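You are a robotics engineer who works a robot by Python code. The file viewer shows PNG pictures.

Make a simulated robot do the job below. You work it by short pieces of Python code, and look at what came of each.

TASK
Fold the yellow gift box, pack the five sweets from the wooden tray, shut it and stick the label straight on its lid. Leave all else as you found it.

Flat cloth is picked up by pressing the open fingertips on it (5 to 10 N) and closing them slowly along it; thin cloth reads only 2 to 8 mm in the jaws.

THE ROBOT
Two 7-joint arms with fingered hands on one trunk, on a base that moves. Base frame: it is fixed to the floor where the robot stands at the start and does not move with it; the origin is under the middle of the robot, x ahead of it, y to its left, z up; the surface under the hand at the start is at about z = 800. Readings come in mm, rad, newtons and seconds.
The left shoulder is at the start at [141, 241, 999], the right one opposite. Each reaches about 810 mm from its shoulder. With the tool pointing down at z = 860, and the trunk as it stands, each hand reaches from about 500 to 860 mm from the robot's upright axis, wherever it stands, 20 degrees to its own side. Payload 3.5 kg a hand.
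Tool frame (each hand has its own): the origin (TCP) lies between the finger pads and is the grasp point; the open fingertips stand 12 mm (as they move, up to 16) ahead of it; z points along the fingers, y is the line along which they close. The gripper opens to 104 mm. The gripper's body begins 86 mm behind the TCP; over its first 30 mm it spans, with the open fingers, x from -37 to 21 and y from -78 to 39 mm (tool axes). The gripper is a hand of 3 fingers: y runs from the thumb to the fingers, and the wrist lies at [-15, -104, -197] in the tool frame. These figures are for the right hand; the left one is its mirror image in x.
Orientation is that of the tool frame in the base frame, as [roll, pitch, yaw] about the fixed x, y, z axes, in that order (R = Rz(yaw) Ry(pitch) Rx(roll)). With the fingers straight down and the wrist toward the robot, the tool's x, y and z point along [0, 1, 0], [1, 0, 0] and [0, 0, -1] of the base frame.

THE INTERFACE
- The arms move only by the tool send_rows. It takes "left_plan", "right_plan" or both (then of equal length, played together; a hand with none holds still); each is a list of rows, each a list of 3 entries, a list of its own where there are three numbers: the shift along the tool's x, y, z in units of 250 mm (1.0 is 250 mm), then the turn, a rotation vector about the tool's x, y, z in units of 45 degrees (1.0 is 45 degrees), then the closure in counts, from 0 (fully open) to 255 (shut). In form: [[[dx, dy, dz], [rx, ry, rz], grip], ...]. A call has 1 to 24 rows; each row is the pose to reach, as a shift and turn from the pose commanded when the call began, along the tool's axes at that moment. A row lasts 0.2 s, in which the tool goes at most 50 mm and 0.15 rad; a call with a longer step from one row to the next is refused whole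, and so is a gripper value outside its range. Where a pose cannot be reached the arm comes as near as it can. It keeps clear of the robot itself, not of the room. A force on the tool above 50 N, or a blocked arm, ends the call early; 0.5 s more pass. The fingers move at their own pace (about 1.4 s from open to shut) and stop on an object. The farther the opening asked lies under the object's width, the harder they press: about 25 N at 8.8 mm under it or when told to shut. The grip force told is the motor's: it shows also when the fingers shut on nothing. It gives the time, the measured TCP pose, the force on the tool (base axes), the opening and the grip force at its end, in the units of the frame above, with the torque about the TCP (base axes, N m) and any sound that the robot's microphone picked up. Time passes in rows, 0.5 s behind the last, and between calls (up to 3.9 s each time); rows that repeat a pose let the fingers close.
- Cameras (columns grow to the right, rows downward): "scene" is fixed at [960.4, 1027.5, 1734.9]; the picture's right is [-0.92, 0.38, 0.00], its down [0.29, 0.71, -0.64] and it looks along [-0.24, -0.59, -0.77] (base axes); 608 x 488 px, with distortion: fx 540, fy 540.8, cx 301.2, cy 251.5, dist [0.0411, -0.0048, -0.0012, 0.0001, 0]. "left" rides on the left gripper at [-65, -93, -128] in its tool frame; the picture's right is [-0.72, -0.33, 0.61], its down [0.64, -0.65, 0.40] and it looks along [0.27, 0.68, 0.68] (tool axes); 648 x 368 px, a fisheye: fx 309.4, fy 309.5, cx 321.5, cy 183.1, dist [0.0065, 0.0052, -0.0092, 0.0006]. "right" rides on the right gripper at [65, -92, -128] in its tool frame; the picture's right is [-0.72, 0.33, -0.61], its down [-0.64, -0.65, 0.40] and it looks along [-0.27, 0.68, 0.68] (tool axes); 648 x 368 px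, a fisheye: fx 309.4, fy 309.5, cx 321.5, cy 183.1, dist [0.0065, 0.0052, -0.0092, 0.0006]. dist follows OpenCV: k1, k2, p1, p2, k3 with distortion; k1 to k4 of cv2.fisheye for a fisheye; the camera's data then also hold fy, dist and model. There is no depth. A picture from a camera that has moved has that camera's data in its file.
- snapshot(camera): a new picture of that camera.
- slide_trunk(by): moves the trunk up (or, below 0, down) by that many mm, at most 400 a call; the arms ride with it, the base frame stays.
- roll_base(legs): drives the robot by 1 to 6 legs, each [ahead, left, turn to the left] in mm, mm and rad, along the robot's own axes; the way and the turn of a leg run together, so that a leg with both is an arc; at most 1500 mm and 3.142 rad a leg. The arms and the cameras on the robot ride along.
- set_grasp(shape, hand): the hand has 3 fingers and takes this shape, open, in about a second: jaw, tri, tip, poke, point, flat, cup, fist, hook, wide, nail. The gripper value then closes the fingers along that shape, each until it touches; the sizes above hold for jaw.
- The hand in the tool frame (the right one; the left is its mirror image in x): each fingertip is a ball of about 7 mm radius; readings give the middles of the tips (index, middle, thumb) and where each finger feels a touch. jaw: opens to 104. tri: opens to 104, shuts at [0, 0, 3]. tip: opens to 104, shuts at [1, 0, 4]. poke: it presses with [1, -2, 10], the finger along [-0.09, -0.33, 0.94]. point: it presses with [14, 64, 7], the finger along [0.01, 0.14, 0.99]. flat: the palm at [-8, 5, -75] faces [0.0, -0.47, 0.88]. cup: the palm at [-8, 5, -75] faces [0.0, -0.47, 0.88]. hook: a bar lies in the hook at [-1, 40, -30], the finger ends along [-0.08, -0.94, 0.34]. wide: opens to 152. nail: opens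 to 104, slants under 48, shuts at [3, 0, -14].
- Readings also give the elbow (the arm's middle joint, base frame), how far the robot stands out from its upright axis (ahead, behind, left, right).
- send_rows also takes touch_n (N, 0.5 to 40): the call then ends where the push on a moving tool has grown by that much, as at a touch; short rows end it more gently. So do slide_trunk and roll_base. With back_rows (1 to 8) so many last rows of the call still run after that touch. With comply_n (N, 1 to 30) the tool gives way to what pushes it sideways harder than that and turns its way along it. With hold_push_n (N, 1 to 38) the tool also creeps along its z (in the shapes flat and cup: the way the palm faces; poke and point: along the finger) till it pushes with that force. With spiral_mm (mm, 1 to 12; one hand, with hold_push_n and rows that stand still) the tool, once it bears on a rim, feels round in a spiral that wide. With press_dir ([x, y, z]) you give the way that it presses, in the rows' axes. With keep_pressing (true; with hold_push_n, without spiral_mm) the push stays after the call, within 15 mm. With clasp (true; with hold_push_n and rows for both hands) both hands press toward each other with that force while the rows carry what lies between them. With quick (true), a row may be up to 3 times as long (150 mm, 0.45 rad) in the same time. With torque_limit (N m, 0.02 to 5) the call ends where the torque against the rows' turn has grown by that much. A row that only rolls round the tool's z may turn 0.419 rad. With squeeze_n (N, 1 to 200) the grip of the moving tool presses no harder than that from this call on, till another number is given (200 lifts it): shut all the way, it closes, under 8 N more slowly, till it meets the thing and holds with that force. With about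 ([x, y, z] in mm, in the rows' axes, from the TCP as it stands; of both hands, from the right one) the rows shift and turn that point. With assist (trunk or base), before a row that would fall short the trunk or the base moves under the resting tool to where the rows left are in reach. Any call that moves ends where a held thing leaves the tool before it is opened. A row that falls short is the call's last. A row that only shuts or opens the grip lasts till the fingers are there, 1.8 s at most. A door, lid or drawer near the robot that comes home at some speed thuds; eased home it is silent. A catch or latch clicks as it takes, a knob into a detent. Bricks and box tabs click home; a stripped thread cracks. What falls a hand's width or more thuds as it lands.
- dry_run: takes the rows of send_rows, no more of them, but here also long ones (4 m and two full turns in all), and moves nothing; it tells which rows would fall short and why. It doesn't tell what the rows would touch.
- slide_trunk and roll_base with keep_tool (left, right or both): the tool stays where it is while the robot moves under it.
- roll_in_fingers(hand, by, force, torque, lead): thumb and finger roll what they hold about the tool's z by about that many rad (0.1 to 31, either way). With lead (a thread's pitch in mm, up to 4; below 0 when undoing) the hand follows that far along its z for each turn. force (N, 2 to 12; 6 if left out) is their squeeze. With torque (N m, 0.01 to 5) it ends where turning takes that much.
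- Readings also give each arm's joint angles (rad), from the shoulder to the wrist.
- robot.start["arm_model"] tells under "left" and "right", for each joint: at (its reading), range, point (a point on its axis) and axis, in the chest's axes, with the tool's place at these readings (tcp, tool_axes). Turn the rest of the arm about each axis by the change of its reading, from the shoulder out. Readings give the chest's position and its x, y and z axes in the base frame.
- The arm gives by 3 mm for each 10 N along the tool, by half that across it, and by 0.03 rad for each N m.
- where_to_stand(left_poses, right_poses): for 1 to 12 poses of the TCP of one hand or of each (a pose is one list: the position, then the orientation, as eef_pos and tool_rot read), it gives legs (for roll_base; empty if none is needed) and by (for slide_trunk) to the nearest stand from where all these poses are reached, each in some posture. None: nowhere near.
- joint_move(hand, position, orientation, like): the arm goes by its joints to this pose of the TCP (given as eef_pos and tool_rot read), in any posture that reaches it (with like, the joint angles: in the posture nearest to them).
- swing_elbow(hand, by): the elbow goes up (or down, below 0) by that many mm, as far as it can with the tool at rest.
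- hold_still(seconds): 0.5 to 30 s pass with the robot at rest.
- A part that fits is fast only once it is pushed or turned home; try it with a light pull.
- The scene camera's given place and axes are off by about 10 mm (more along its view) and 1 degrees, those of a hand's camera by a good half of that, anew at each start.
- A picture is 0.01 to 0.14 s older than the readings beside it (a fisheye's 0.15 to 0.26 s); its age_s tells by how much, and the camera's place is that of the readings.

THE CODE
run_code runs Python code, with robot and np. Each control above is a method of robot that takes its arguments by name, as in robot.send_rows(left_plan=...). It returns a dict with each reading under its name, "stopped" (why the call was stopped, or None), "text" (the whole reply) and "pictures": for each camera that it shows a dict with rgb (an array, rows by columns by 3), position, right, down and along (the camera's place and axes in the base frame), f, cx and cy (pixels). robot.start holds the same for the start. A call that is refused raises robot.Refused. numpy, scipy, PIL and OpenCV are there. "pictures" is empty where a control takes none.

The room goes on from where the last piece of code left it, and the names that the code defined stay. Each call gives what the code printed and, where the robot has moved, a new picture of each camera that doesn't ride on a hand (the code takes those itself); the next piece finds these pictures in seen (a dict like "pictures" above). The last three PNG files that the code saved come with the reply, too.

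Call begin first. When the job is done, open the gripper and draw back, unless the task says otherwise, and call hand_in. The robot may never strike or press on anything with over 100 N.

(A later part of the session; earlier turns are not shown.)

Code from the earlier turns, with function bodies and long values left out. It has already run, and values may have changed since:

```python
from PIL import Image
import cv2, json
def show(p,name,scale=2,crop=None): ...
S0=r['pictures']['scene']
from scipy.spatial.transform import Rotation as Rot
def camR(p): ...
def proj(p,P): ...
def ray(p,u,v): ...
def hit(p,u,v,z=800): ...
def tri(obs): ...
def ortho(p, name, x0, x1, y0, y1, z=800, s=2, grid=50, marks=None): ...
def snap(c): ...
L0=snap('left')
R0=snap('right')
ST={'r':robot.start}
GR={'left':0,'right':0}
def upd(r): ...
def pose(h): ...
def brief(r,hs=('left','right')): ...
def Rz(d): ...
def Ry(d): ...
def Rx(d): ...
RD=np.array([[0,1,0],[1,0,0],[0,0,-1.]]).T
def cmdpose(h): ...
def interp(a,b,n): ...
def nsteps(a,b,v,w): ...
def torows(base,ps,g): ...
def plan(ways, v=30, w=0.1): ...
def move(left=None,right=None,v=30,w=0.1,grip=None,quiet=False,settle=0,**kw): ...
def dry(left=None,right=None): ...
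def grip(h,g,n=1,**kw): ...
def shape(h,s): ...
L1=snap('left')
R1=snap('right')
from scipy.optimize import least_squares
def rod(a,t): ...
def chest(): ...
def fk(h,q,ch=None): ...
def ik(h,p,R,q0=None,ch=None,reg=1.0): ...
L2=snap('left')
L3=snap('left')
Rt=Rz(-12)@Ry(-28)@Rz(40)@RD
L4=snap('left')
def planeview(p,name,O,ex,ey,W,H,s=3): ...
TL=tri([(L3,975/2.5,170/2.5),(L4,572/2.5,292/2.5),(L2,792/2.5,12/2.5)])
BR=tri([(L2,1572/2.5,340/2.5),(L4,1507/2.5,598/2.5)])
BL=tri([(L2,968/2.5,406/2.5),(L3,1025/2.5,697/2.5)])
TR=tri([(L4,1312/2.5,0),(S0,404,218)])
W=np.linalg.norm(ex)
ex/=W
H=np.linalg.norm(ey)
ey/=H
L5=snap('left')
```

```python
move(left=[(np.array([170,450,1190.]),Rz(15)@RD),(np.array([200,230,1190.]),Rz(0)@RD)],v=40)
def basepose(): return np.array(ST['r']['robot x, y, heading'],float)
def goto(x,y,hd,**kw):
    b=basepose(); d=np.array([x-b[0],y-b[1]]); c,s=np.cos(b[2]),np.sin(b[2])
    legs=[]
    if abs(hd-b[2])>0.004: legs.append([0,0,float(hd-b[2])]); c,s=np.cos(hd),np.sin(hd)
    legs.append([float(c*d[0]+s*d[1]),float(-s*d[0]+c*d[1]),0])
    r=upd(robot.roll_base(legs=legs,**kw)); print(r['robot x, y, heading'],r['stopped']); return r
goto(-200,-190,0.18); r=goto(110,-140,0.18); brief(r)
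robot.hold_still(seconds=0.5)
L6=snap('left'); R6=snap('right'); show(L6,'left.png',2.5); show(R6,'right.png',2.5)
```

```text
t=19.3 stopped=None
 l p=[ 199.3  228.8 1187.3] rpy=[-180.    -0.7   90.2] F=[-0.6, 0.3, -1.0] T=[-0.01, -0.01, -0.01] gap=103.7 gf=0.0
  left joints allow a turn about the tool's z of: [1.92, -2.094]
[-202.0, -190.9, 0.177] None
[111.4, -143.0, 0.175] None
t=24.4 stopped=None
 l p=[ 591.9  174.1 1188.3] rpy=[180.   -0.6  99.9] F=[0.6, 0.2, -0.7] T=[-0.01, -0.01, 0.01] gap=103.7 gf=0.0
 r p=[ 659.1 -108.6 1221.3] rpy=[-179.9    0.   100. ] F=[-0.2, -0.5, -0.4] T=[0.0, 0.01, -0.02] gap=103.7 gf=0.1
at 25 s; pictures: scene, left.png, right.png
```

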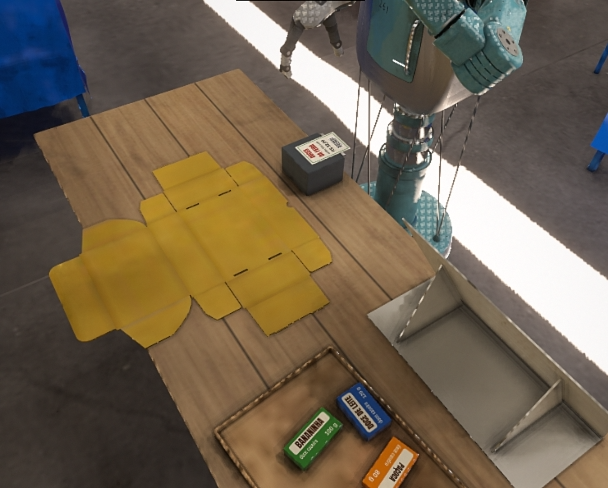

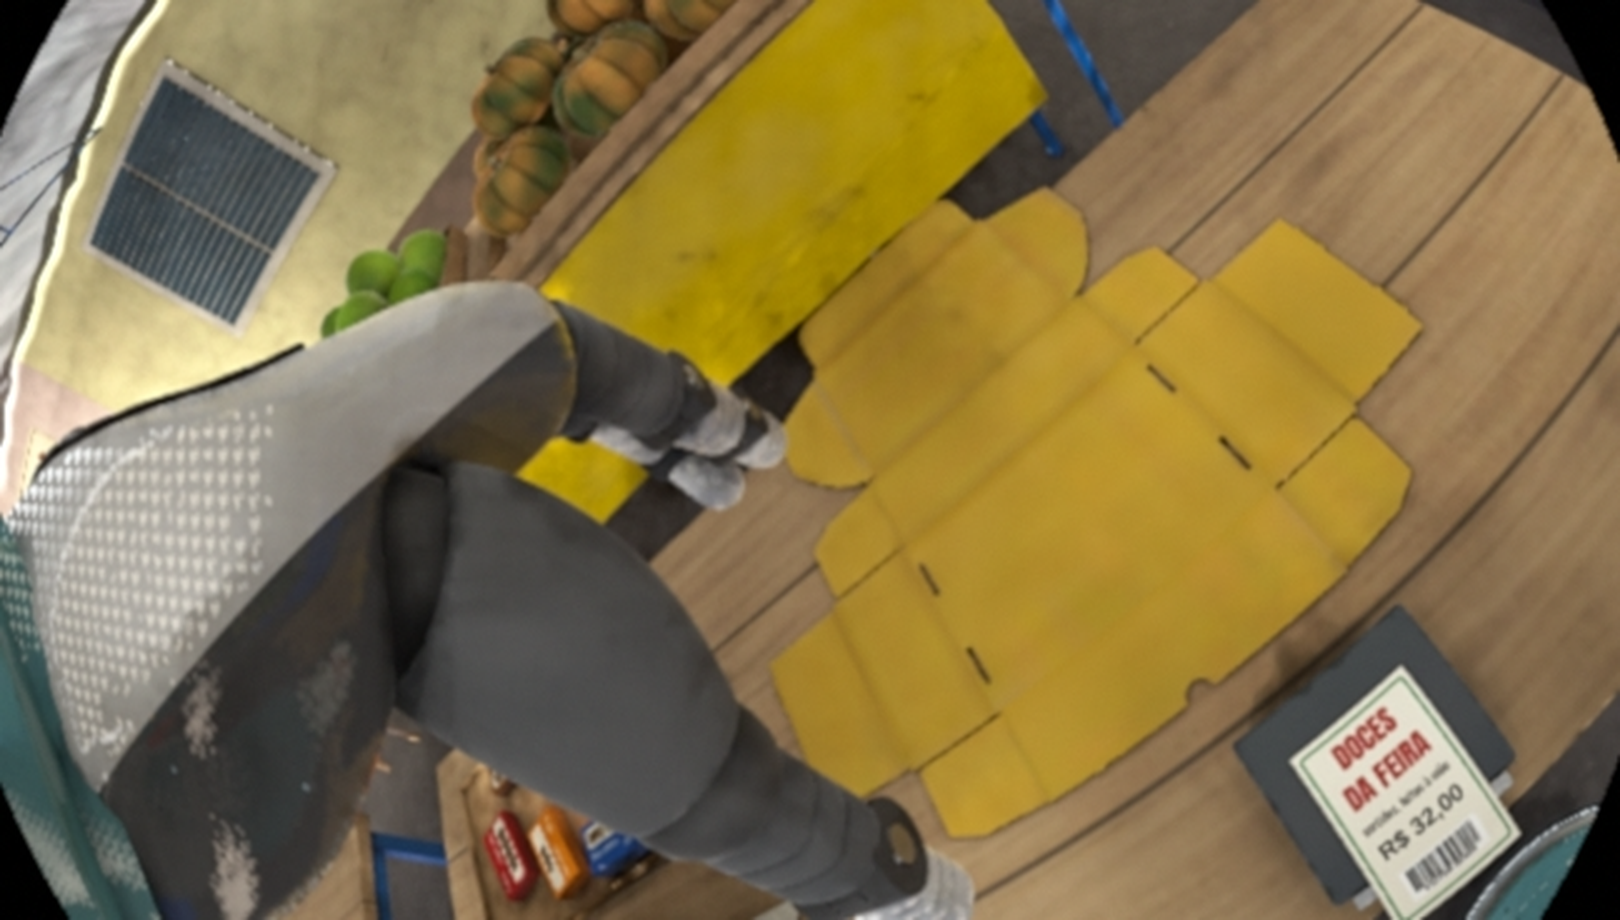

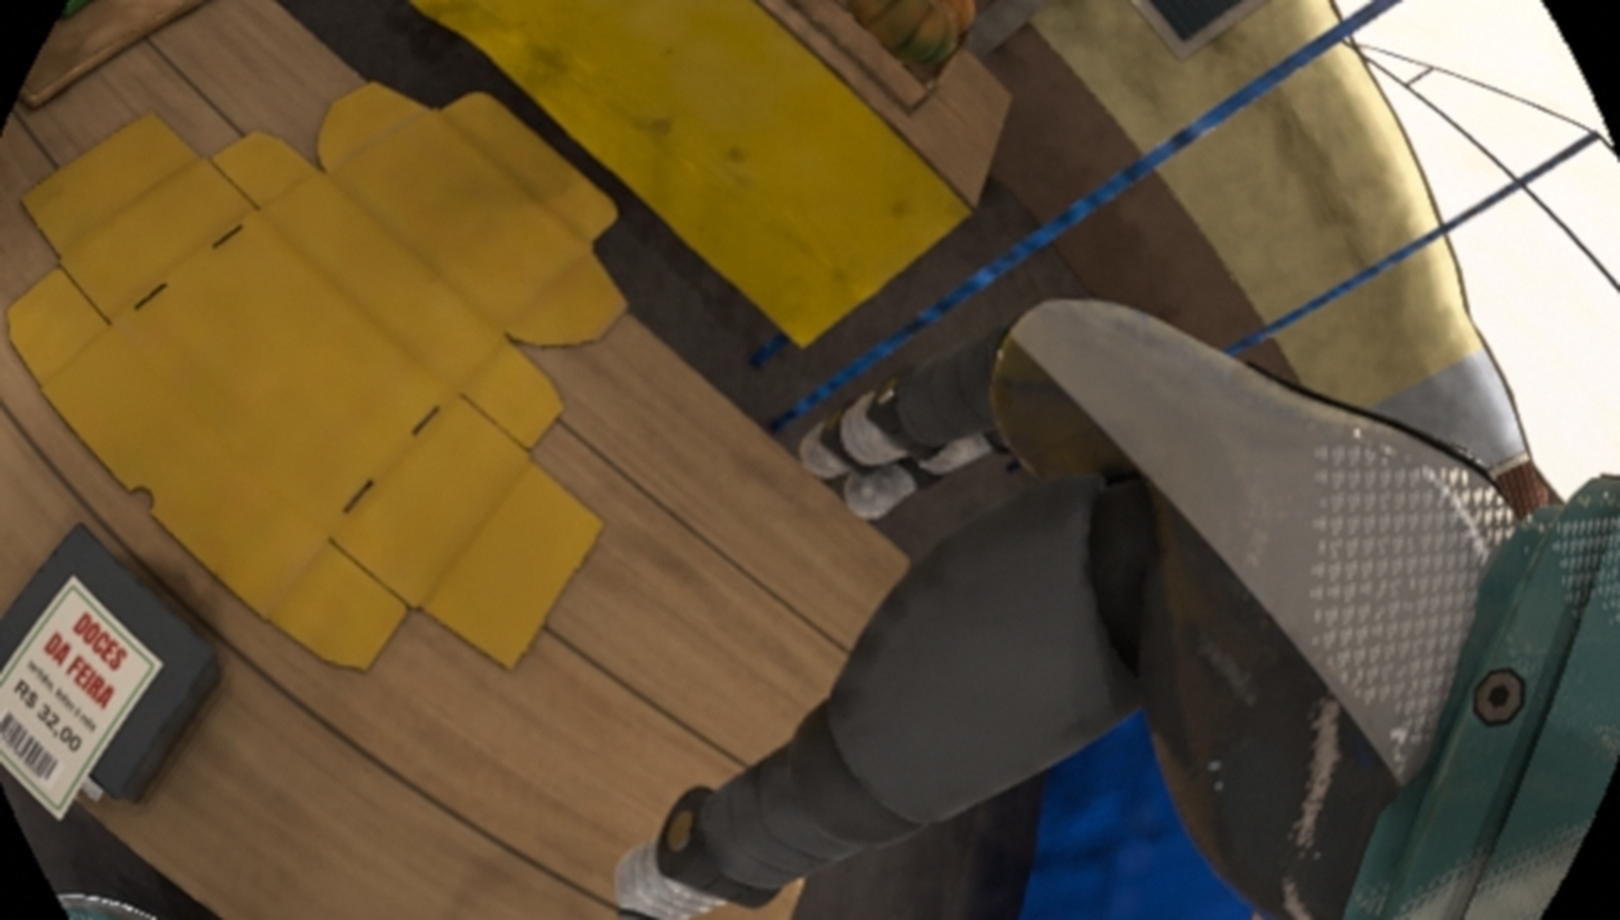

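```python
TH=10.2; RW=Rz(TH)   # base = RW @ W
def pose(h):
    r=ST['r']; return RW.T@np.array(r[h+'_eef_pos'],float), RW.T@Rot.from_euler('xyz',r[h+'_tool_rot']).as_matrix()
def force(h): return RW.T@np.array(ST['r'][h+'_contact_force'],float)
def cmdpose(h):
    p,R=pose(h); F=force(h)
    if np.linalg.norm(F)>2.5:
        f=R.T@F; p=p-R@(f*np.array([.15,.15,.3]))
    return p,R
def chest():
    r=ST['r']; return RW.T@np.array(r['chest position'],float), RW.T@np.array(r['chest axes'],float).T
def tips(h):
    p,R=pose(h); return p+np.array(ST['r'][h+'_fingertips'])@R.T
def brief(r,hs=('left','right')):
    s='t=%.1f stopped=%s'%(r['time'],r['stopped'])
    for h in hs:
        p,R=pose(h)
        s+='\n %s p=%s z=%s y=%s F=%s gap=%s gf=%s elb=%s'%(h[0],np.round(p,1),np.round(R[:,2],2).tolist(),np.round(R[:,1],2).tolist(),force(h),r[h+'_finger_gap'],r[h+'_grasp_force'],np.round(RW.T@r[h+'_elbow']))
    for k in r:
        if k not in robot.start and 'joints allow' not in k: s+='\n  %s: %s'%(k,r[k])
    print(s)
CAL={c:np.zeros(6) for c in ('left','right','scene')}
def toW(p,c):
    q=dict(p); q['cam']=c
    for k in ('position','right','down','along'): q[k]=RW.T@np.asarray(p[k],float)
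    q['raw']=(q['position'].copy(),camR(q)); return applycal(q)
def applycal(q,cal=None):
    cal=CAL[q['cam']] if cal is None else cal
    o,R=q['raw']; R2=Rot.from_rotvec(cal[3:]).as_matrix()@R; q=dict(q)
    q['position']=o+R.T@cal[:3]; q['right'],q['down'],q['along']=R2; return q
def snap(c): return toW(robot.snapshot(camera=c)['pictures'][c],c)
def wait(t=0.5): return upd(robot.hold_still(seconds=t))
def gotoW(u,v,hd=0,**kw):
    b=RW@np.array([u,v,0]); return goto(b[0],b[1],np.radians(TH+hd),**kw)
def baseW():
    b=basepose(); return np.r_[(RW.T@np.array([b[0],b[1],0]))[:2],np.degrees(b[2])-TH]
PICS=[toW(S0,'scene'),toW(L0,'left'),toW(R0,'right'),toW(L1,'left'),toW(R1,'right'),toW(L6,'left'),toW(R6,'right')]
print(baseW(),pose('left')[0],pose('right')[0])
ortho(PICS[0],'o_scene.png',350,1250,-600,900,s=1.05)
r=upd(robot.slide_trunk(by=-100)); print(chest())
for L,R_ in [((np.array([720,130,1000.]),Rz(0)@RD),(np.array([720,-200,1000.]),Rz(0)@RD)),
             ((np.array([740,170,980.]),Rz(35)@RD),(np.array([740,-170,1050.]),Rz(-25)@RD)),
             ((np.array([680,130,1060.]),Rz(10)@Ry(15)@RD),(np.array([720,-120,950.]),Rz(20)@RD))]:
    move(left=L,right=R_); wait(); PICS+= [snap('left'),snap('right')]
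```

```text
[  84.3 -160.5   -0.2] [ 613.4   66.5 1188.3] [ 629.5 -223.6 1221.3]
(array([ 159.8, -159.5, 1109.3]), array([[ 1. ,  0. ,  0.2],
       [-0. ,  1. , -0. ],
       [-0.2,  0. ,  1. ]]))
t=29.0 stopped=None
 l p=[718.1 129.9 997.8] z=[-0.01, 0.0, -1.0] y=[1.0, -0.0, -0.01] F=[ 0.6 -0.1 -0.2] gap=103.7 gf=0.1 elb=[ 407.  282. 1076.]
 r p=[ 718.8 -199.5  998. ] z=[-0.0, 0.0, -1.0] y=[1.0, 0.0, -0.0] F=[ 0.9 -0.2  0.6] gap=103.7 gf=0.1 elb=[ 479. -445. 1116.]
t=31.4 stopped=None
 l p=[738.9 171.1 980.7] z=[0.0, 0.0, -1.0] y=[0.82, 0.58, 0.0] F=[ 0.1 -0.  -0.5] gap=103.7 gf=0.0 elb=[ 425.  257. 1073.]
 r p=[ 741.  -170.8 1049.7] z=[0.0, -0.0, -1.0] y=[0.91, -0.42, 0.0] F=[-0.6  0.7 -0.3] gap=103.7 gf=0.1 elb=[ 470. -349. 1164.]
t=33.9 stopped=None
 l p=[ 678.5  132.4 1059.5] z=[-0.25, -0.05, -0.97] y=[0.95, 0.16, -0.26] F=[-0.3 -0.1 -0.3] gap=103.7 gf=0.0 elb=[ 422.  261. 1128.]
 r p=[ 720.3 -117.3  951.5] z=[-0.0, -0.0, -1.0] y=[0.94, 0.34, -0.0] F=[-0.4 -0.1  0.1] gap=103.7 gf=0.0 elb=[ 479. -405. 1106.]
at 34 s; pictures: scene, o_scene.png
```

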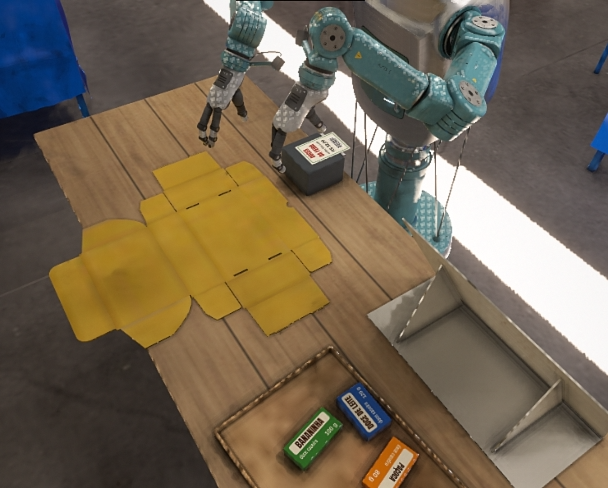

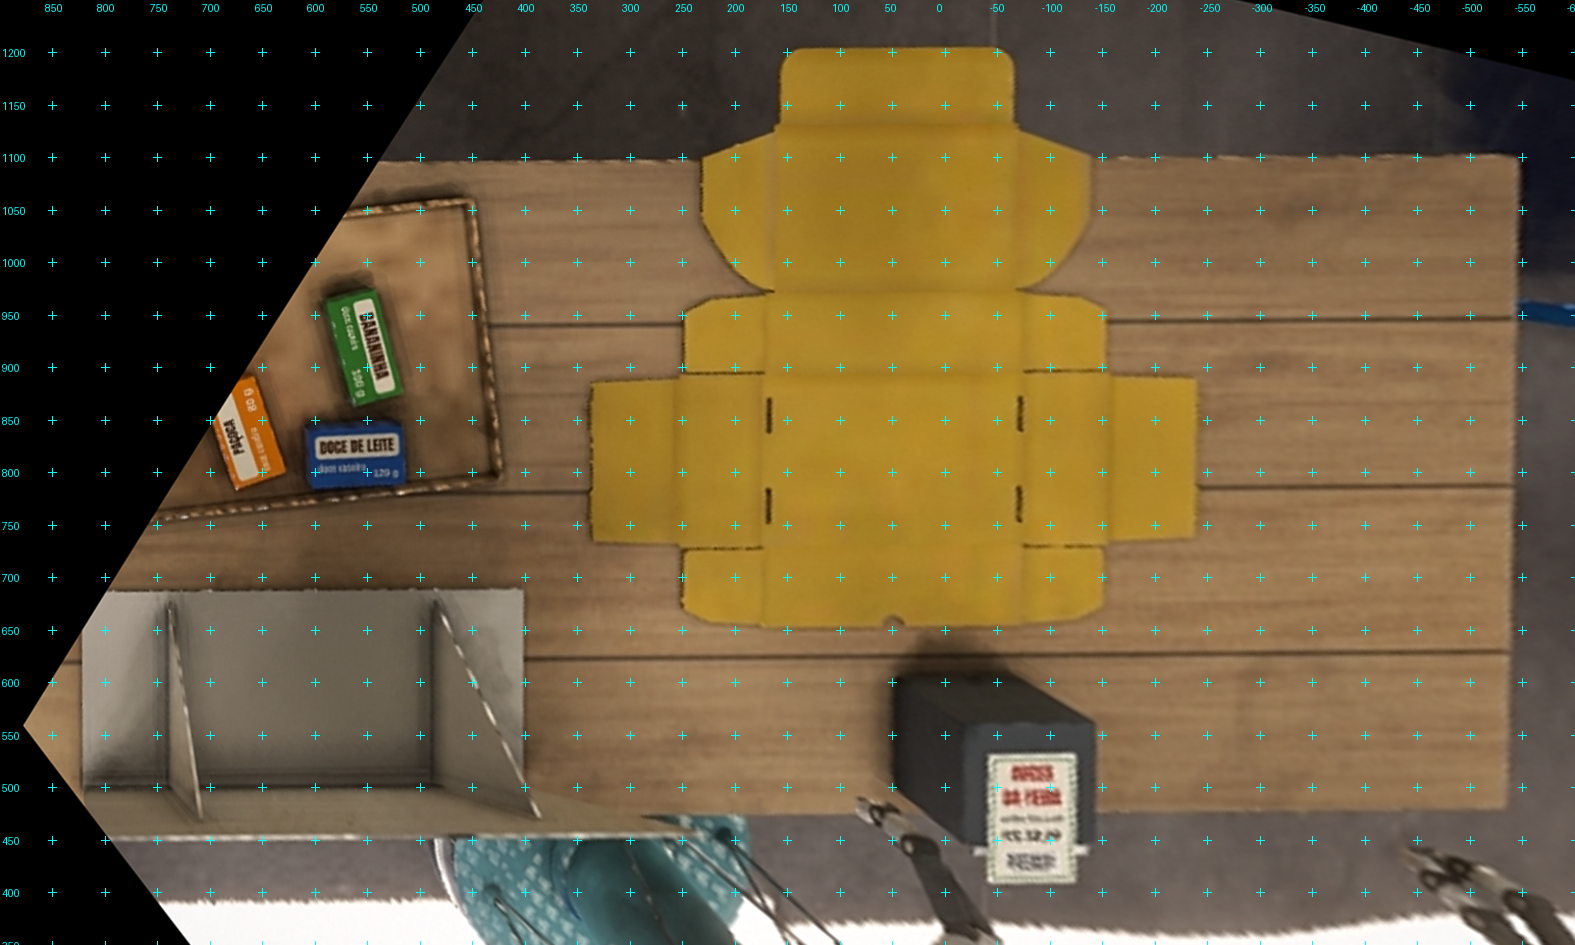

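```python
def patch(p,c,half,s=2,z=800):
    return ortho(p,None,c[0]-half,c[0]+half,c[1]-half,c[1]+half,z=z,s=s,grid=0)
def gray(a):
    a=a.astype(np.float32); g=a[...,0]+a[...,1]-0.7*a[...,2]; return cv2.GaussianBlur(g,(0,0),2.0)
ref=PICS[5]
ortho(ref,'a.png',600,1250,-300,400,s=2)
ims=[cv2.resize(ortho(p,None,600,1250,-300,400,s=1,grid=0),None,fx=.6,fy=.6) for p in PICS[1:]]
Image.fromarray(np.vstack([np.hstack(ims[i:i+4]) for i in (0,4,8)])).save('b.png')
```

```text
at 34 s; pictures: a.png, b.png
```

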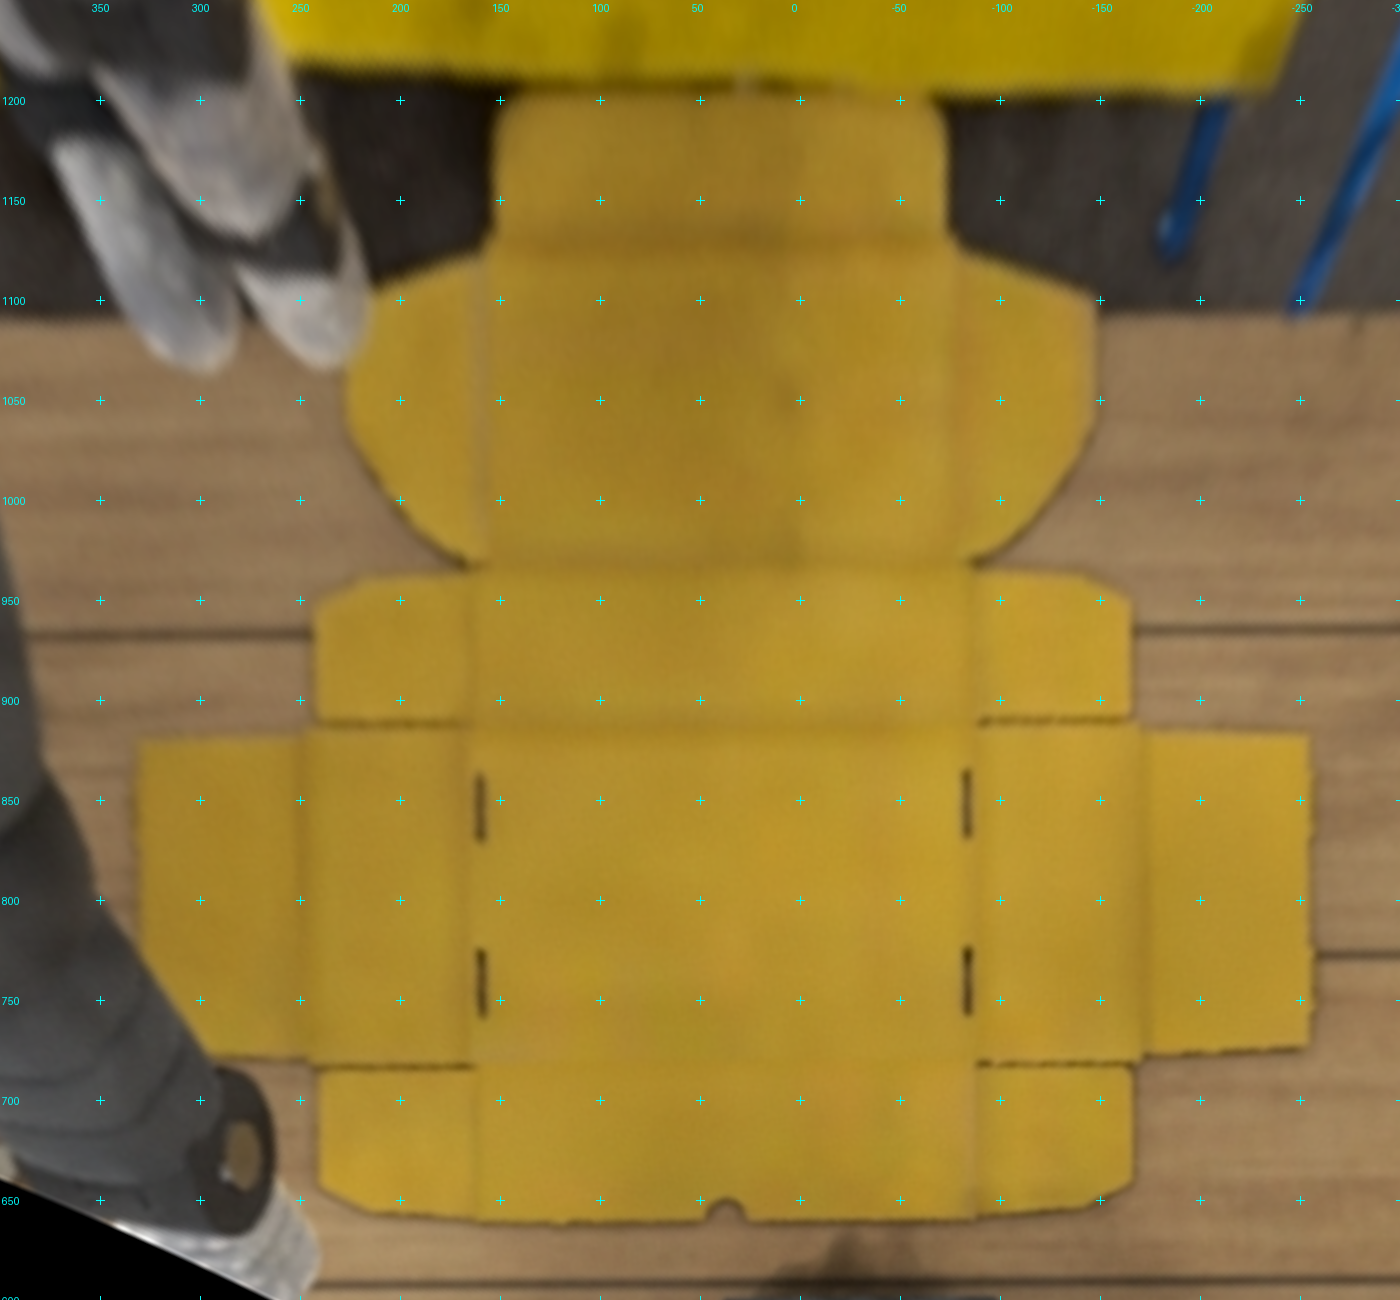

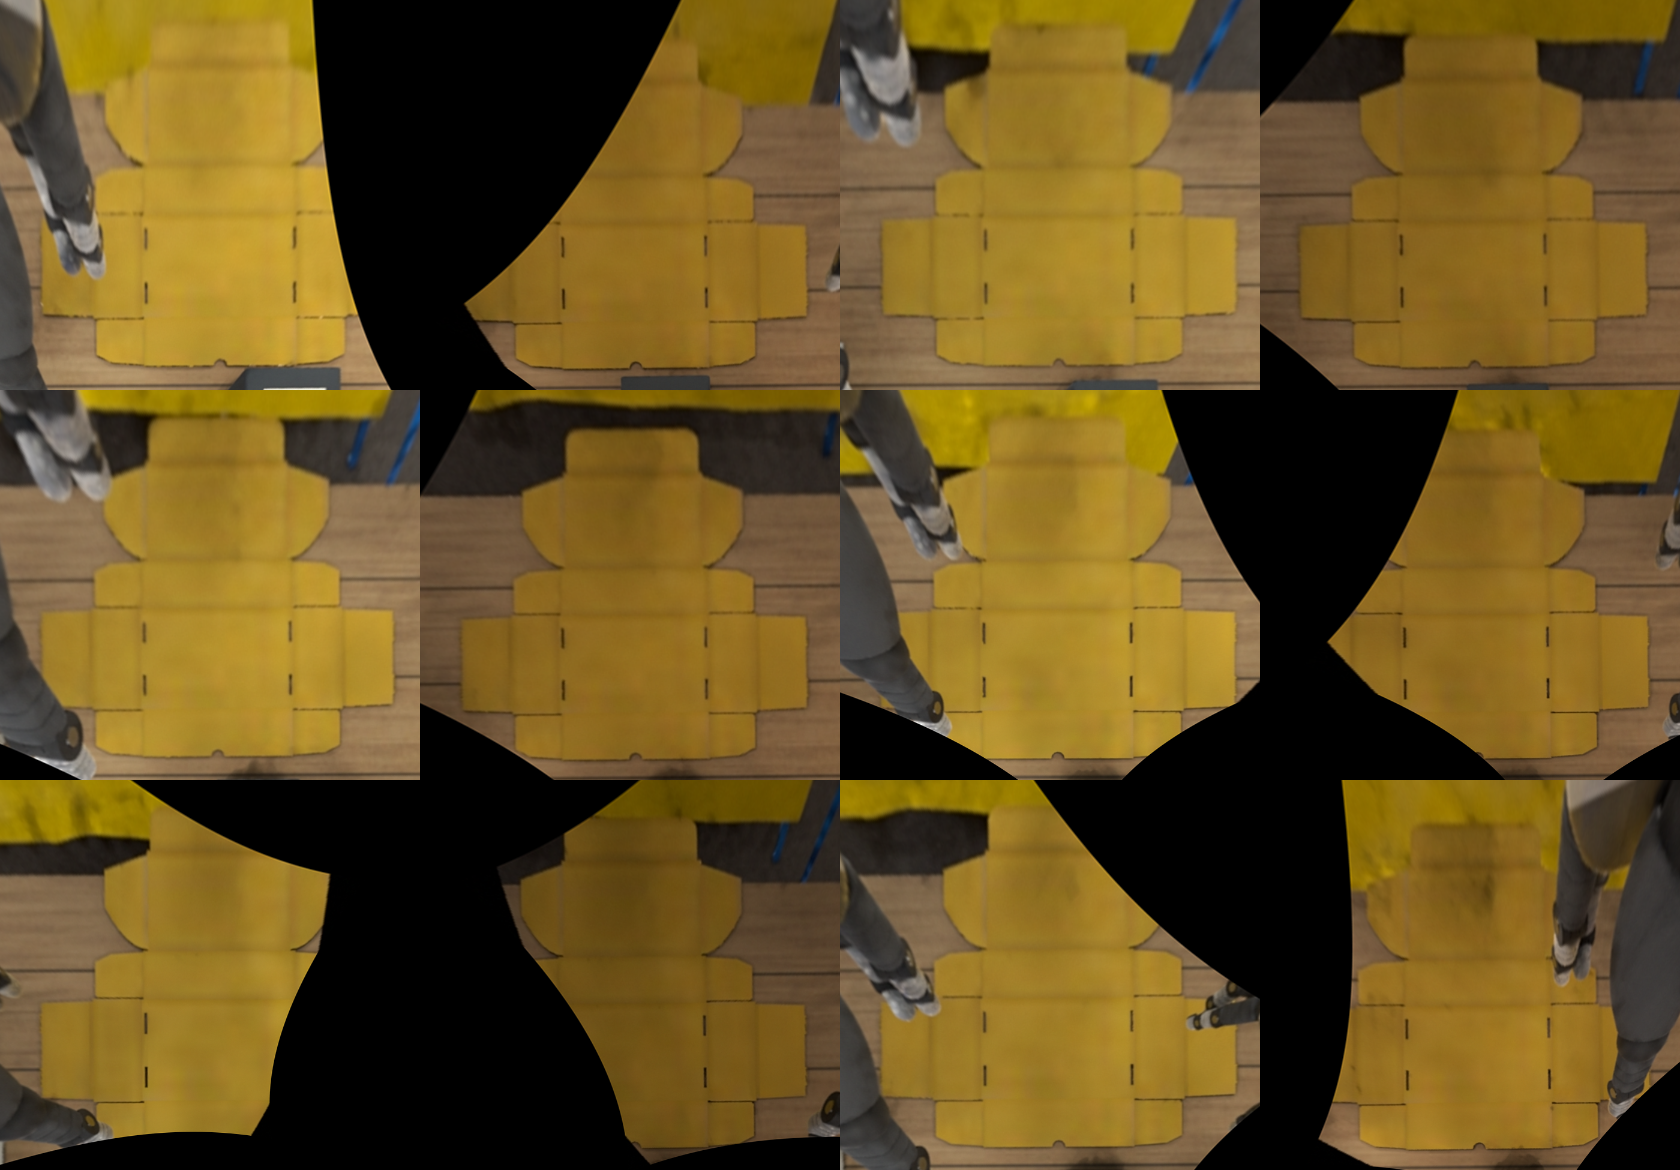

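```python
FE=[(846,160),(758,159),(848,-83),(759,-83),(645,37),(716,241),(717,-168),(889,245),(888,-168),(965,163),(965,-86),(878,331),(882,-255),(727,-255),(650,232),(652,-158),(955,232),(955,-158),(934,243),(935,-166),(1098,-146)]
OBS=[]
for j,c in enumerate(FE):
    T=gray(patch(ref,c,24))
    for i,p in enumerate(PICS):
        I=patch(p,c,44)
        if (I.sum(-1)==0).mean()>0.02: continue
        m=cv2.matchTemplate(gray(I),T,cv2.TM_CCOEFF_NORMED); _,mx,_,loc=cv2.minMaxLoc(m)
        if mx<0.75 or min(loc)==0 or max(loc)==m.shape[0]-1: continue
        dv=-(loc[0]-40)/2; du=-(loc[1]-40)/2
        uv=proj(p,np.array([c[0]+du,c[1]+dv,800.])); OBS.append((i,j,uv,mx))
print(len(OBS),np.bincount([o[0] for o in OBS]))
cams=['left','right','scene']
def unpack(x):
    cal={c:x[6*k:6*k+6] for k,c in enumerate(cams)}; pts=np.c_[x[19:19+2*len(FE)].reshape(-1,2),np.full(len(FE),x[18])]
    return cal,pts,x[19+2*len(FE):].reshape(-1,6)
def res(x):
    cal,pts,nz=unpack(x); out=[]
    for i,p in enumerate(PICS):
        q=applycal(p,cal[p['cam']]+nz[i]); ob=[o for o in OBS if o[0]==i]
        if ob: out.append((proj(q,pts[[o[1] for o in ob]])-np.array([o[2] for o in ob])).ravel()/0.5)
    for c in cams: out.append(cal[c]/np.r_[[4]*3,[.008]*3] if c!='scene' else cal[c]/np.r_[8,8,15,[.015]*3])
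    out.append((nz/np.r_[[.6]*3,[.0012]*3]).ravel())
    return np.concatenate(out)
x0=np.r_[np.zeros(18),800,np.array(FE,float).ravel(),np.zeros(6*len(PICS))]
sol=least_squares(res,x0,loss='soft_l1',x_scale='jac'); cal,pts,nz=unpack(sol.x)
for c in cams: print(c,cal[c][:3],np.round(np.degrees(cal[c][3:]),2))
print(sol.x[18],np.median(np.abs(res(sol.x)[:2*len(OBS)]))*.5); print(pts[:,:2].T)
```

```text
195 [21 13 13 21 21 21 20 13 11  8 10 16  7]
left [ 0.9 -3.2  9.8] [ 0.5 -0.   0.1]
right [ 4.7 -6.   1.6] [ 0.1 -0.2  0.2]
scene [-1.7  0.9  9.1] [-0.6 -0.2  0.6]
802.4090528137741 0.10674559531810246
[[ 844.8  757.8  847.4  760.2  647.9  716.3  719.7  884.8  886.8  959.9  961.3  873.5  881.2  729.7  651.9  655.9  949.5  952.1  929.6  932.6 1090.9]
 [ 159.7  158.4  -78.6  -79.2   37.9  238.7 -163.1  243.8 -161.2  163.   -80.4  327.1 -247.1 -248.4  229.6 -153.6  230.6 -151.   241.6 -159.4 -138.6]]
at 34 s; pictures: none, as the robot has not moved
```

```python
for c in cams: CAL[c]=cal[c].copy()
PICS=[applycal(p) for p in PICS]
ortho(PICS[5],'a.png',620,1220,-280,360,s=2.2,z=802)
r=shape('right','nail'); print(r['right_fingertips'],r['right_finger_gap'])
move(left=(np.array([760,60,960.]),Rz(-40)@RD),right=(np.array([760,-170,950.]),RD))
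for g in (0,120,160,200,255):
    r=grip('right',g); print(g,r['right_fingertips'],r['right_finger_gap'])
    if g==160: wait(); A=snap('left'); B=snap('right')
show(A,'left.png',2.5); show(B,'right.png',2.5)
```

```text
[[0.1, 58.9, 1.6], [-8.8, -3.3, -45.2], [-0.2, -59.4, 2.1]] 97.9
t=37.9 stopped=None
 l p=[761.8  59.8 959.8] z=[0.0, -0.0, -1.0] y=[0.77, -0.64, 0.0] F=[-0.2  0.7 -0.3] gap=103.7 gf=0.0 elb=[ 443.  232. 1064.]
 r p=[ 758.9 -170.6  948.8] z=[-0.0, 0.01, -1.0] y=[1.0, 0.01, -0.0] F=[-0.6  0.9  0.6] gap=97.5 gf=0.1 elb=[ 480. -406. 1111.]
0 [[0.1, 58.9, 1.6], [-9.0, -3.9, -47.3], [-0.2, -59.4, 2.1]] 97.5
120 [[-0.5, 33.4, -8.6], [-9.1, -4.2, -48.9], [1.8, -36.3, -7.8]] 55.5
160 [[0.6, 27.0, -14.6], [-8.9, -4.3, -47.0], [1.1, -27.9, -15.3]] 40.4
200 [[1.6, 18.9, -13.5], [-8.9, -4.3, -47.0], [3.1, -18.9, -16.5]] 22.5
255 [[4.2, 4.8, -13.7], [-8.9, -4.3, -47.0], [2.9, -8.2, -15.2]] 0.0
at 45 s; pictures: scene, a.png, left.png, right.png
```

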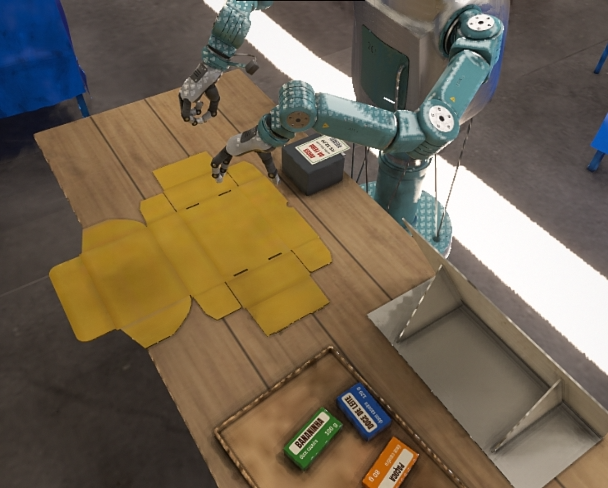

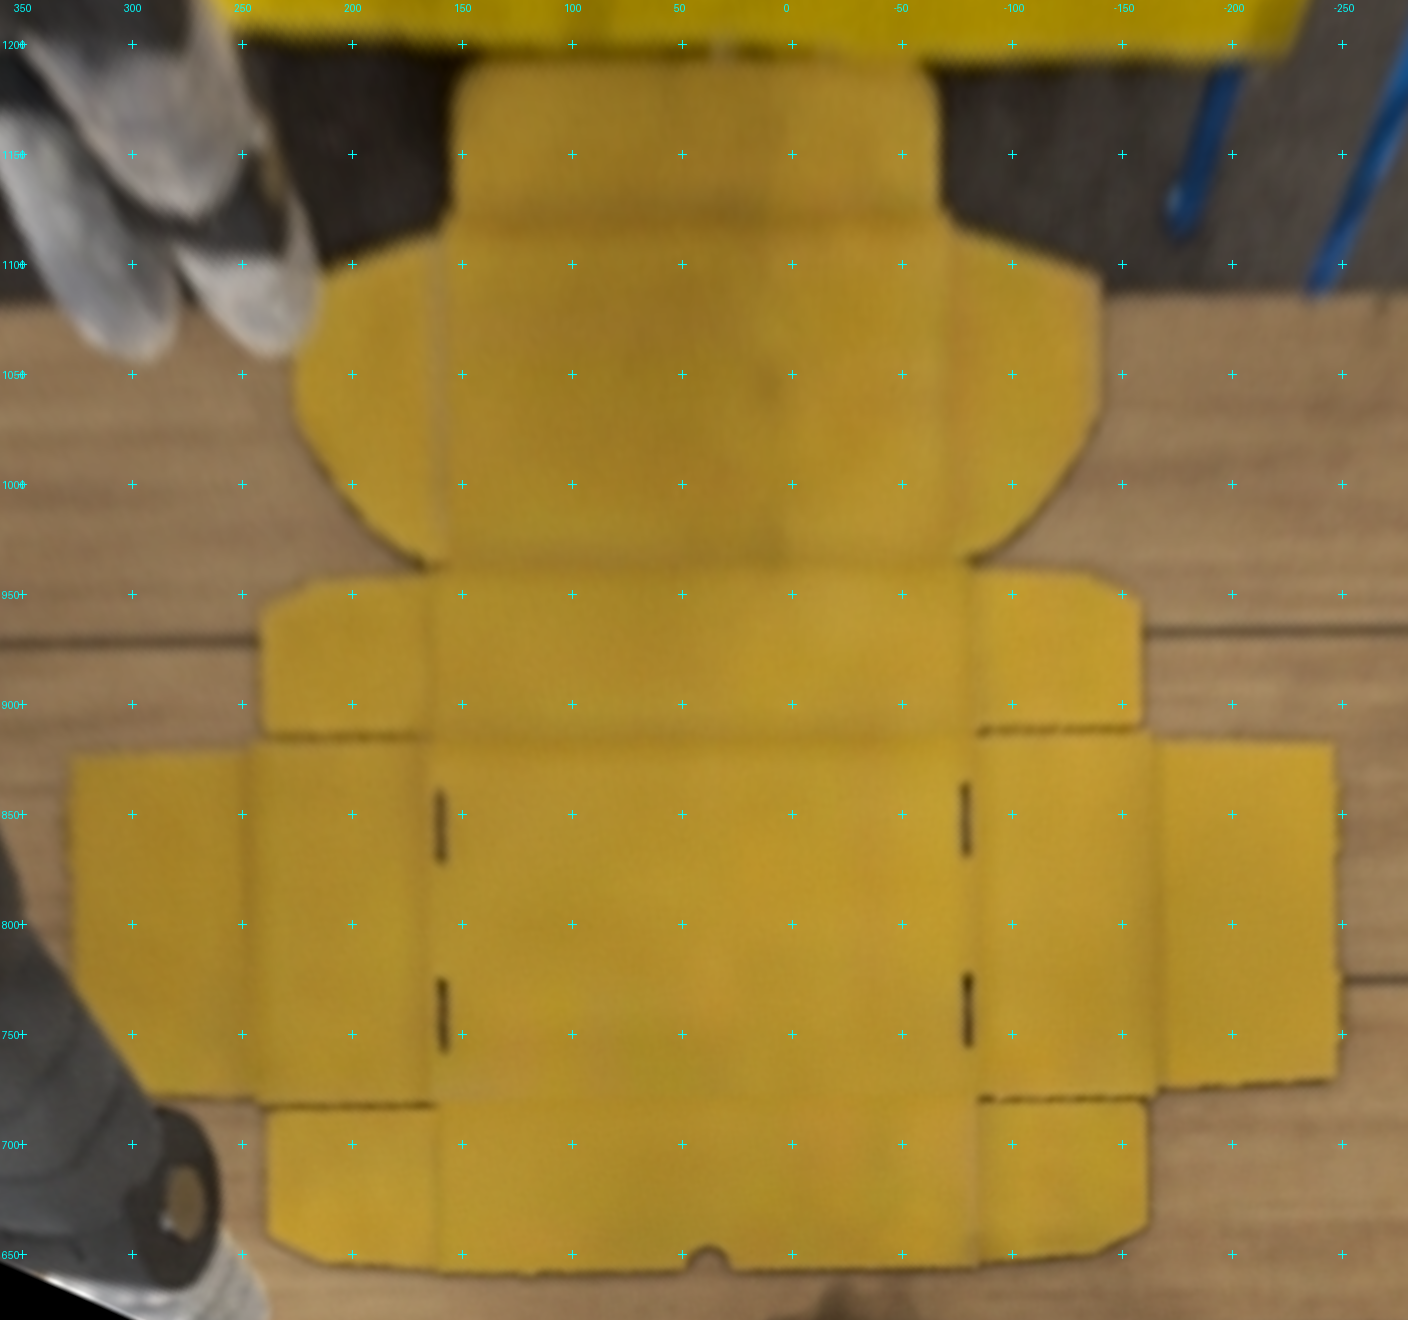

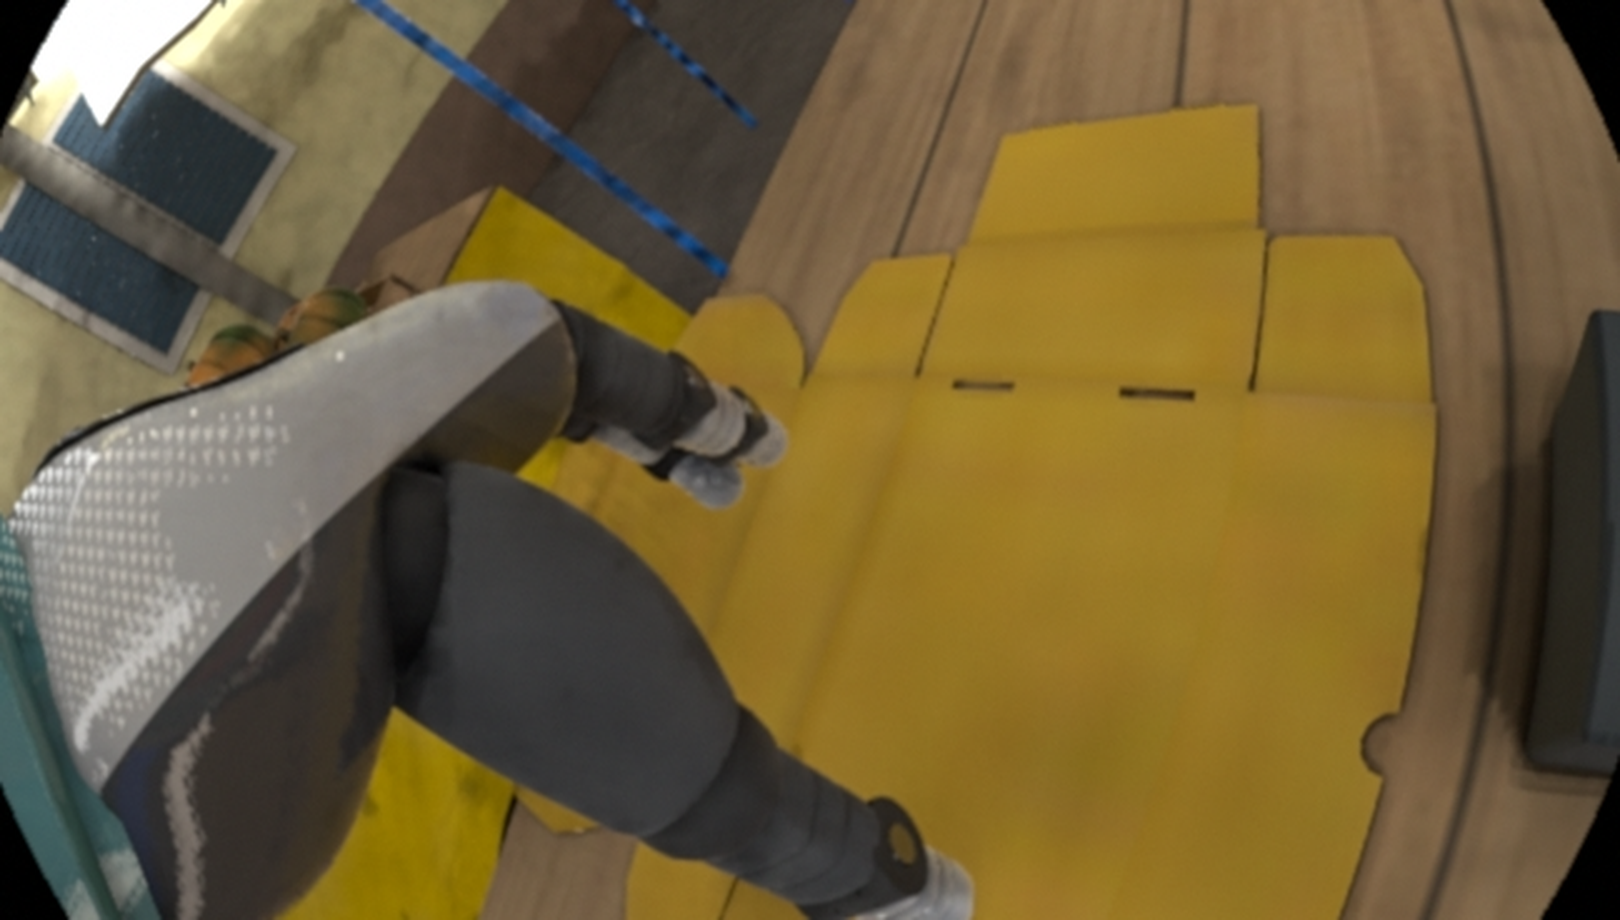

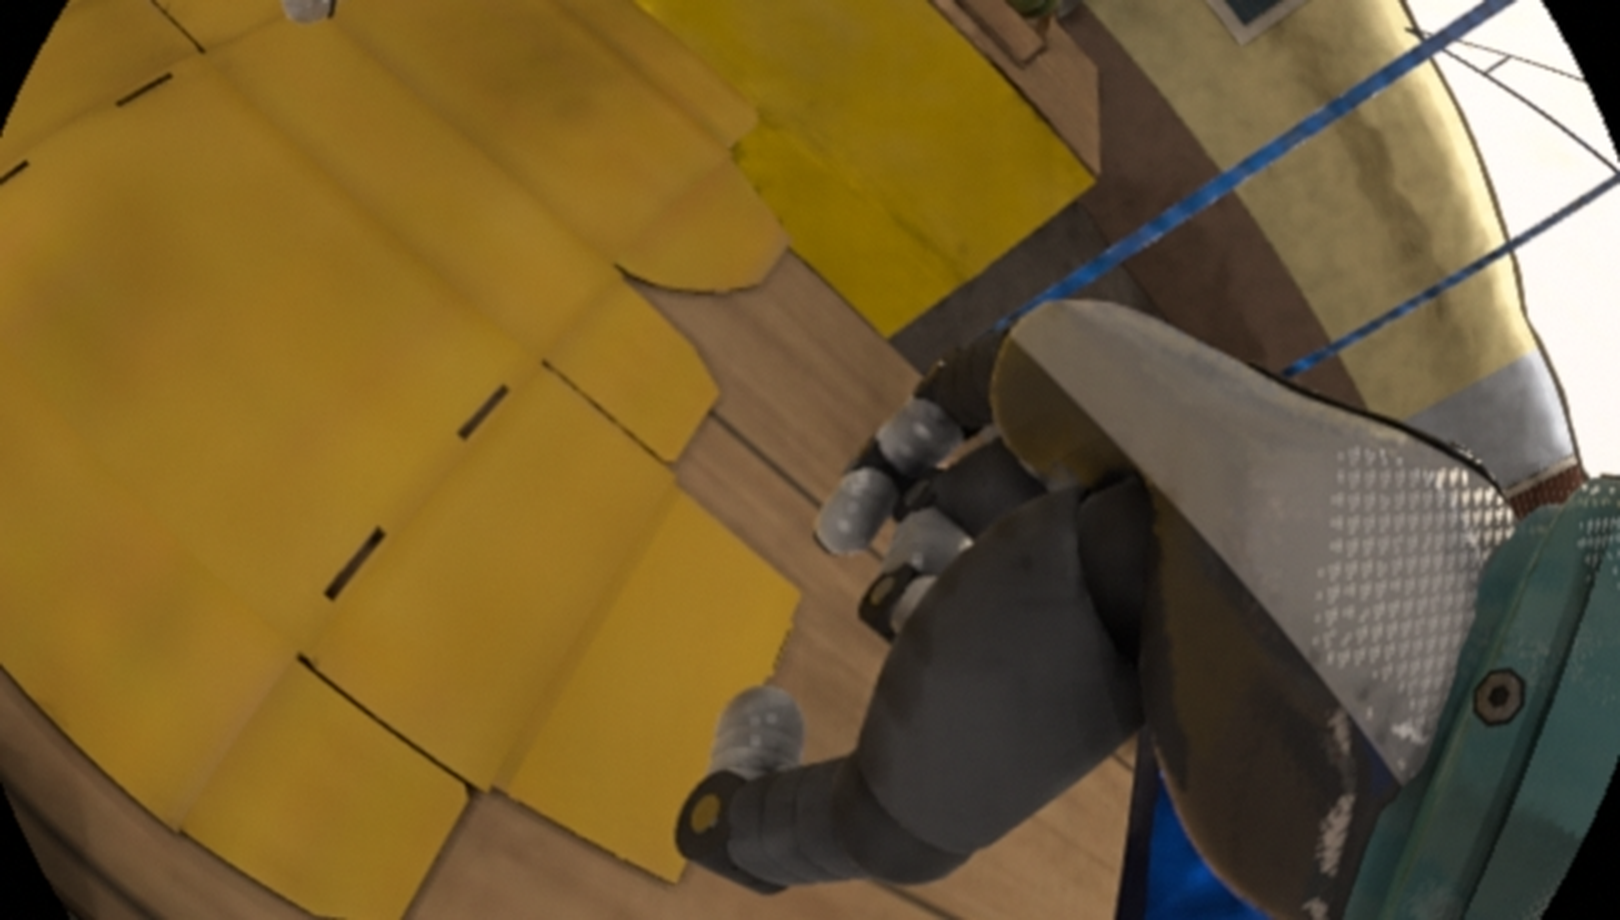

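```python
grip('right',170)
move(left=(np.array([802,40,850.]),RD),right=(np.array([700,-420,960.]),Rz(20)@RD))
r=move(left=(np.array([802,40,805.]),RD),v=4,touch_n=4); print(tips('left')); print(r['text'])
```

```text
t=48.2 stopped=None
 l p=[801.6  39.6 850.3] z=[0.0, -0.0, -1.0] y=[1.0, -0.0, 0.0] F=[-0.  -0.2  1. ] gap=103.7 gf=0.0 elb=[ 454.  188. 1021.]
 r p=[ 700.6 -418.3  961.4] z=[0.0, -0.0, -1.0] y=[0.94, 0.34, 0.0] F=[ 0.  -0.3  0. ] gap=34.8 gf=0.0 elb=[ 382. -625. 1095.]
t=51.1 stopped=stopped in row 12 (left hand): the force on the tool changed by as much as was asked; the commanded pose now lies on the row's line, as far along as the tool got
 l p=[801.6  39.2 814.3] z=[0.0, 0.01, -1.0] y=[1.0, -0.0, 0.0] F=[-0.9 -0.4  1. ] gap=103.3 gf=0.1 elb=[ 449.  183. 1004.]
  left_touch: [None, [7.1, 61.6, 12.2], None]
  stopped in row 12 (left hand): the force on the tool changed by as much as was asked; the commanded pose now lies on the row's line, as far along as the tool got
[[859.8  33.2 810.8]
 [861.2  50.1 811.4]
 [742.8  38.7 812. ]]
time: 51.1
left_eef_pos: [782.0, 180.5, 814.3]
left_tool_rot: [3.137, -0.01, 1.748]
left_contact_force: [-0.8, -0.5, 1.0]
left_ft_torque: [0.0, -0.05, -0.01]
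left_finger_gap: 103.3
left_grasp_force: 0.1
left_shape: jaw
left_fingertips: [[-6.0, 58.2, 3.7], [11.0, 59.6, 3.3], [-0.5, -58.8, 2.0]]
left_touch: [-, [7.1, 61.6, 12.2], -]
left_joint angles: [1.405, 0.433, -1.141, 1.101, 0.75, -1.1, 0.66]
left_elbow: [409.2, 259.5, 1004.4]
right_eef_pos: [763.7, -287.7, 961.3]
right_tool_rot: [3.139, 0.003, 2.095]
right_contact_force: [-0.2, 0.6, -0.1]
right_ft_torque: [0.02, 0.0, 0.01]
right_finger_gap: 34.8
right_grasp_force: 0.0
right_shape: nail
right_fingertips: [[2.0, 24.5, -14.6], [-8.9, -4.3, -47.0], [2.1, -25.8, -14.8]]
right_joint angles: [1.714, 0.923, -1.276, 1.649, 1.304, -1.201, 0.382]
right_elbow: [486.6, -547.0, 1094.9]
left joints allow a turn about the tool's z of: [0.873, -1.047]
trunk travel left (down, up): [-201.0, 553.0]
robot x, y, heading: [111.8, -143.0, 0.175]
stands out: [796.0, 240.0, 419.0, 536.0]
chest position: [186.3, -128.4, 1107.2]
chest axes: [[0.9604, 0.1706, -0.2201], [-0.1749, 0.9846, 0.0], [0.2167, 0.0385, 0.9755]]
stopped in row 12 (left hand): the force on the tool changed by as much as was asked; the commanded pose now lies on the row's line, as far along as the tool got
at 51 s; pictures: scene
```

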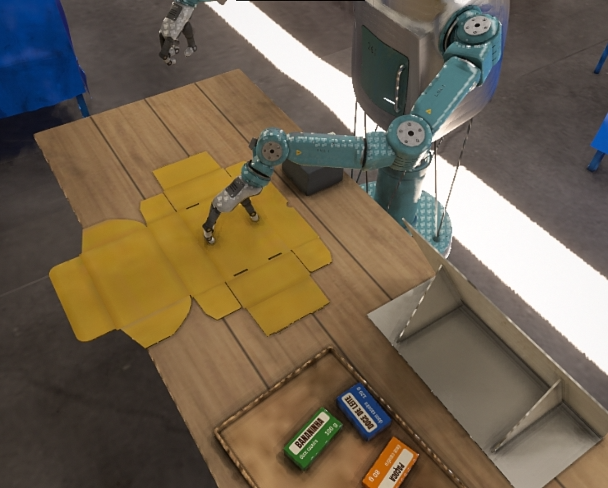

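```python
def press(h,n,rows=5,**kw):
    r=upd(robot.send_rows(**{h+'_plan':[[[0,0,0],[0,0,0],GR[h]]]*rows},hold_push_n=n,**kw)); return r
r=press('left',5); brief(r,['left'])
p,R=cmdpose('left')
r=move(left=(p+np.array([0,-230,0]),R),v=12,hold_push_n=5)
S=snap('scene'); ortho(S,'a.png',450,1250,-600,500,s=1.2,z=802)
```

```text
t=52.5 stopped=None
 l p=[800.2  38.1 813.6] z=[0.01, 0.0, -1.0] y=[1.0, -0.0, 0.01] F=[-1.4  1.1  5.8] gap=103.3 gf=0.0 elb=[ 449.  185. 1005.]
  left_mean force: [-0.88, 0.1, 3.45]
  left_touch: [None, [9.3, 62.2, 11.4], None]
  right_mean force: [0.09, -0.22, -0.16]
t=57.0 stopped=None
 l p=[ 802.7 -186.   814.3] z=[0.01, 0.01, -1.0] y=[1.0, 0.0, 0.01] F=[0.  1.8 5.7] gap=103.6 gf=0.1 elb=[ 450.  -37. 1046.]
  left_touch: [None, [10.4, 62.2, 12.2], None]
  left hand out of reach, approached as far as the arm can: row 20 (row 20: the arm is stretched; short by 3.0 mm and 0.0 rad)
at 57 s; pictures: scene, a.png
```

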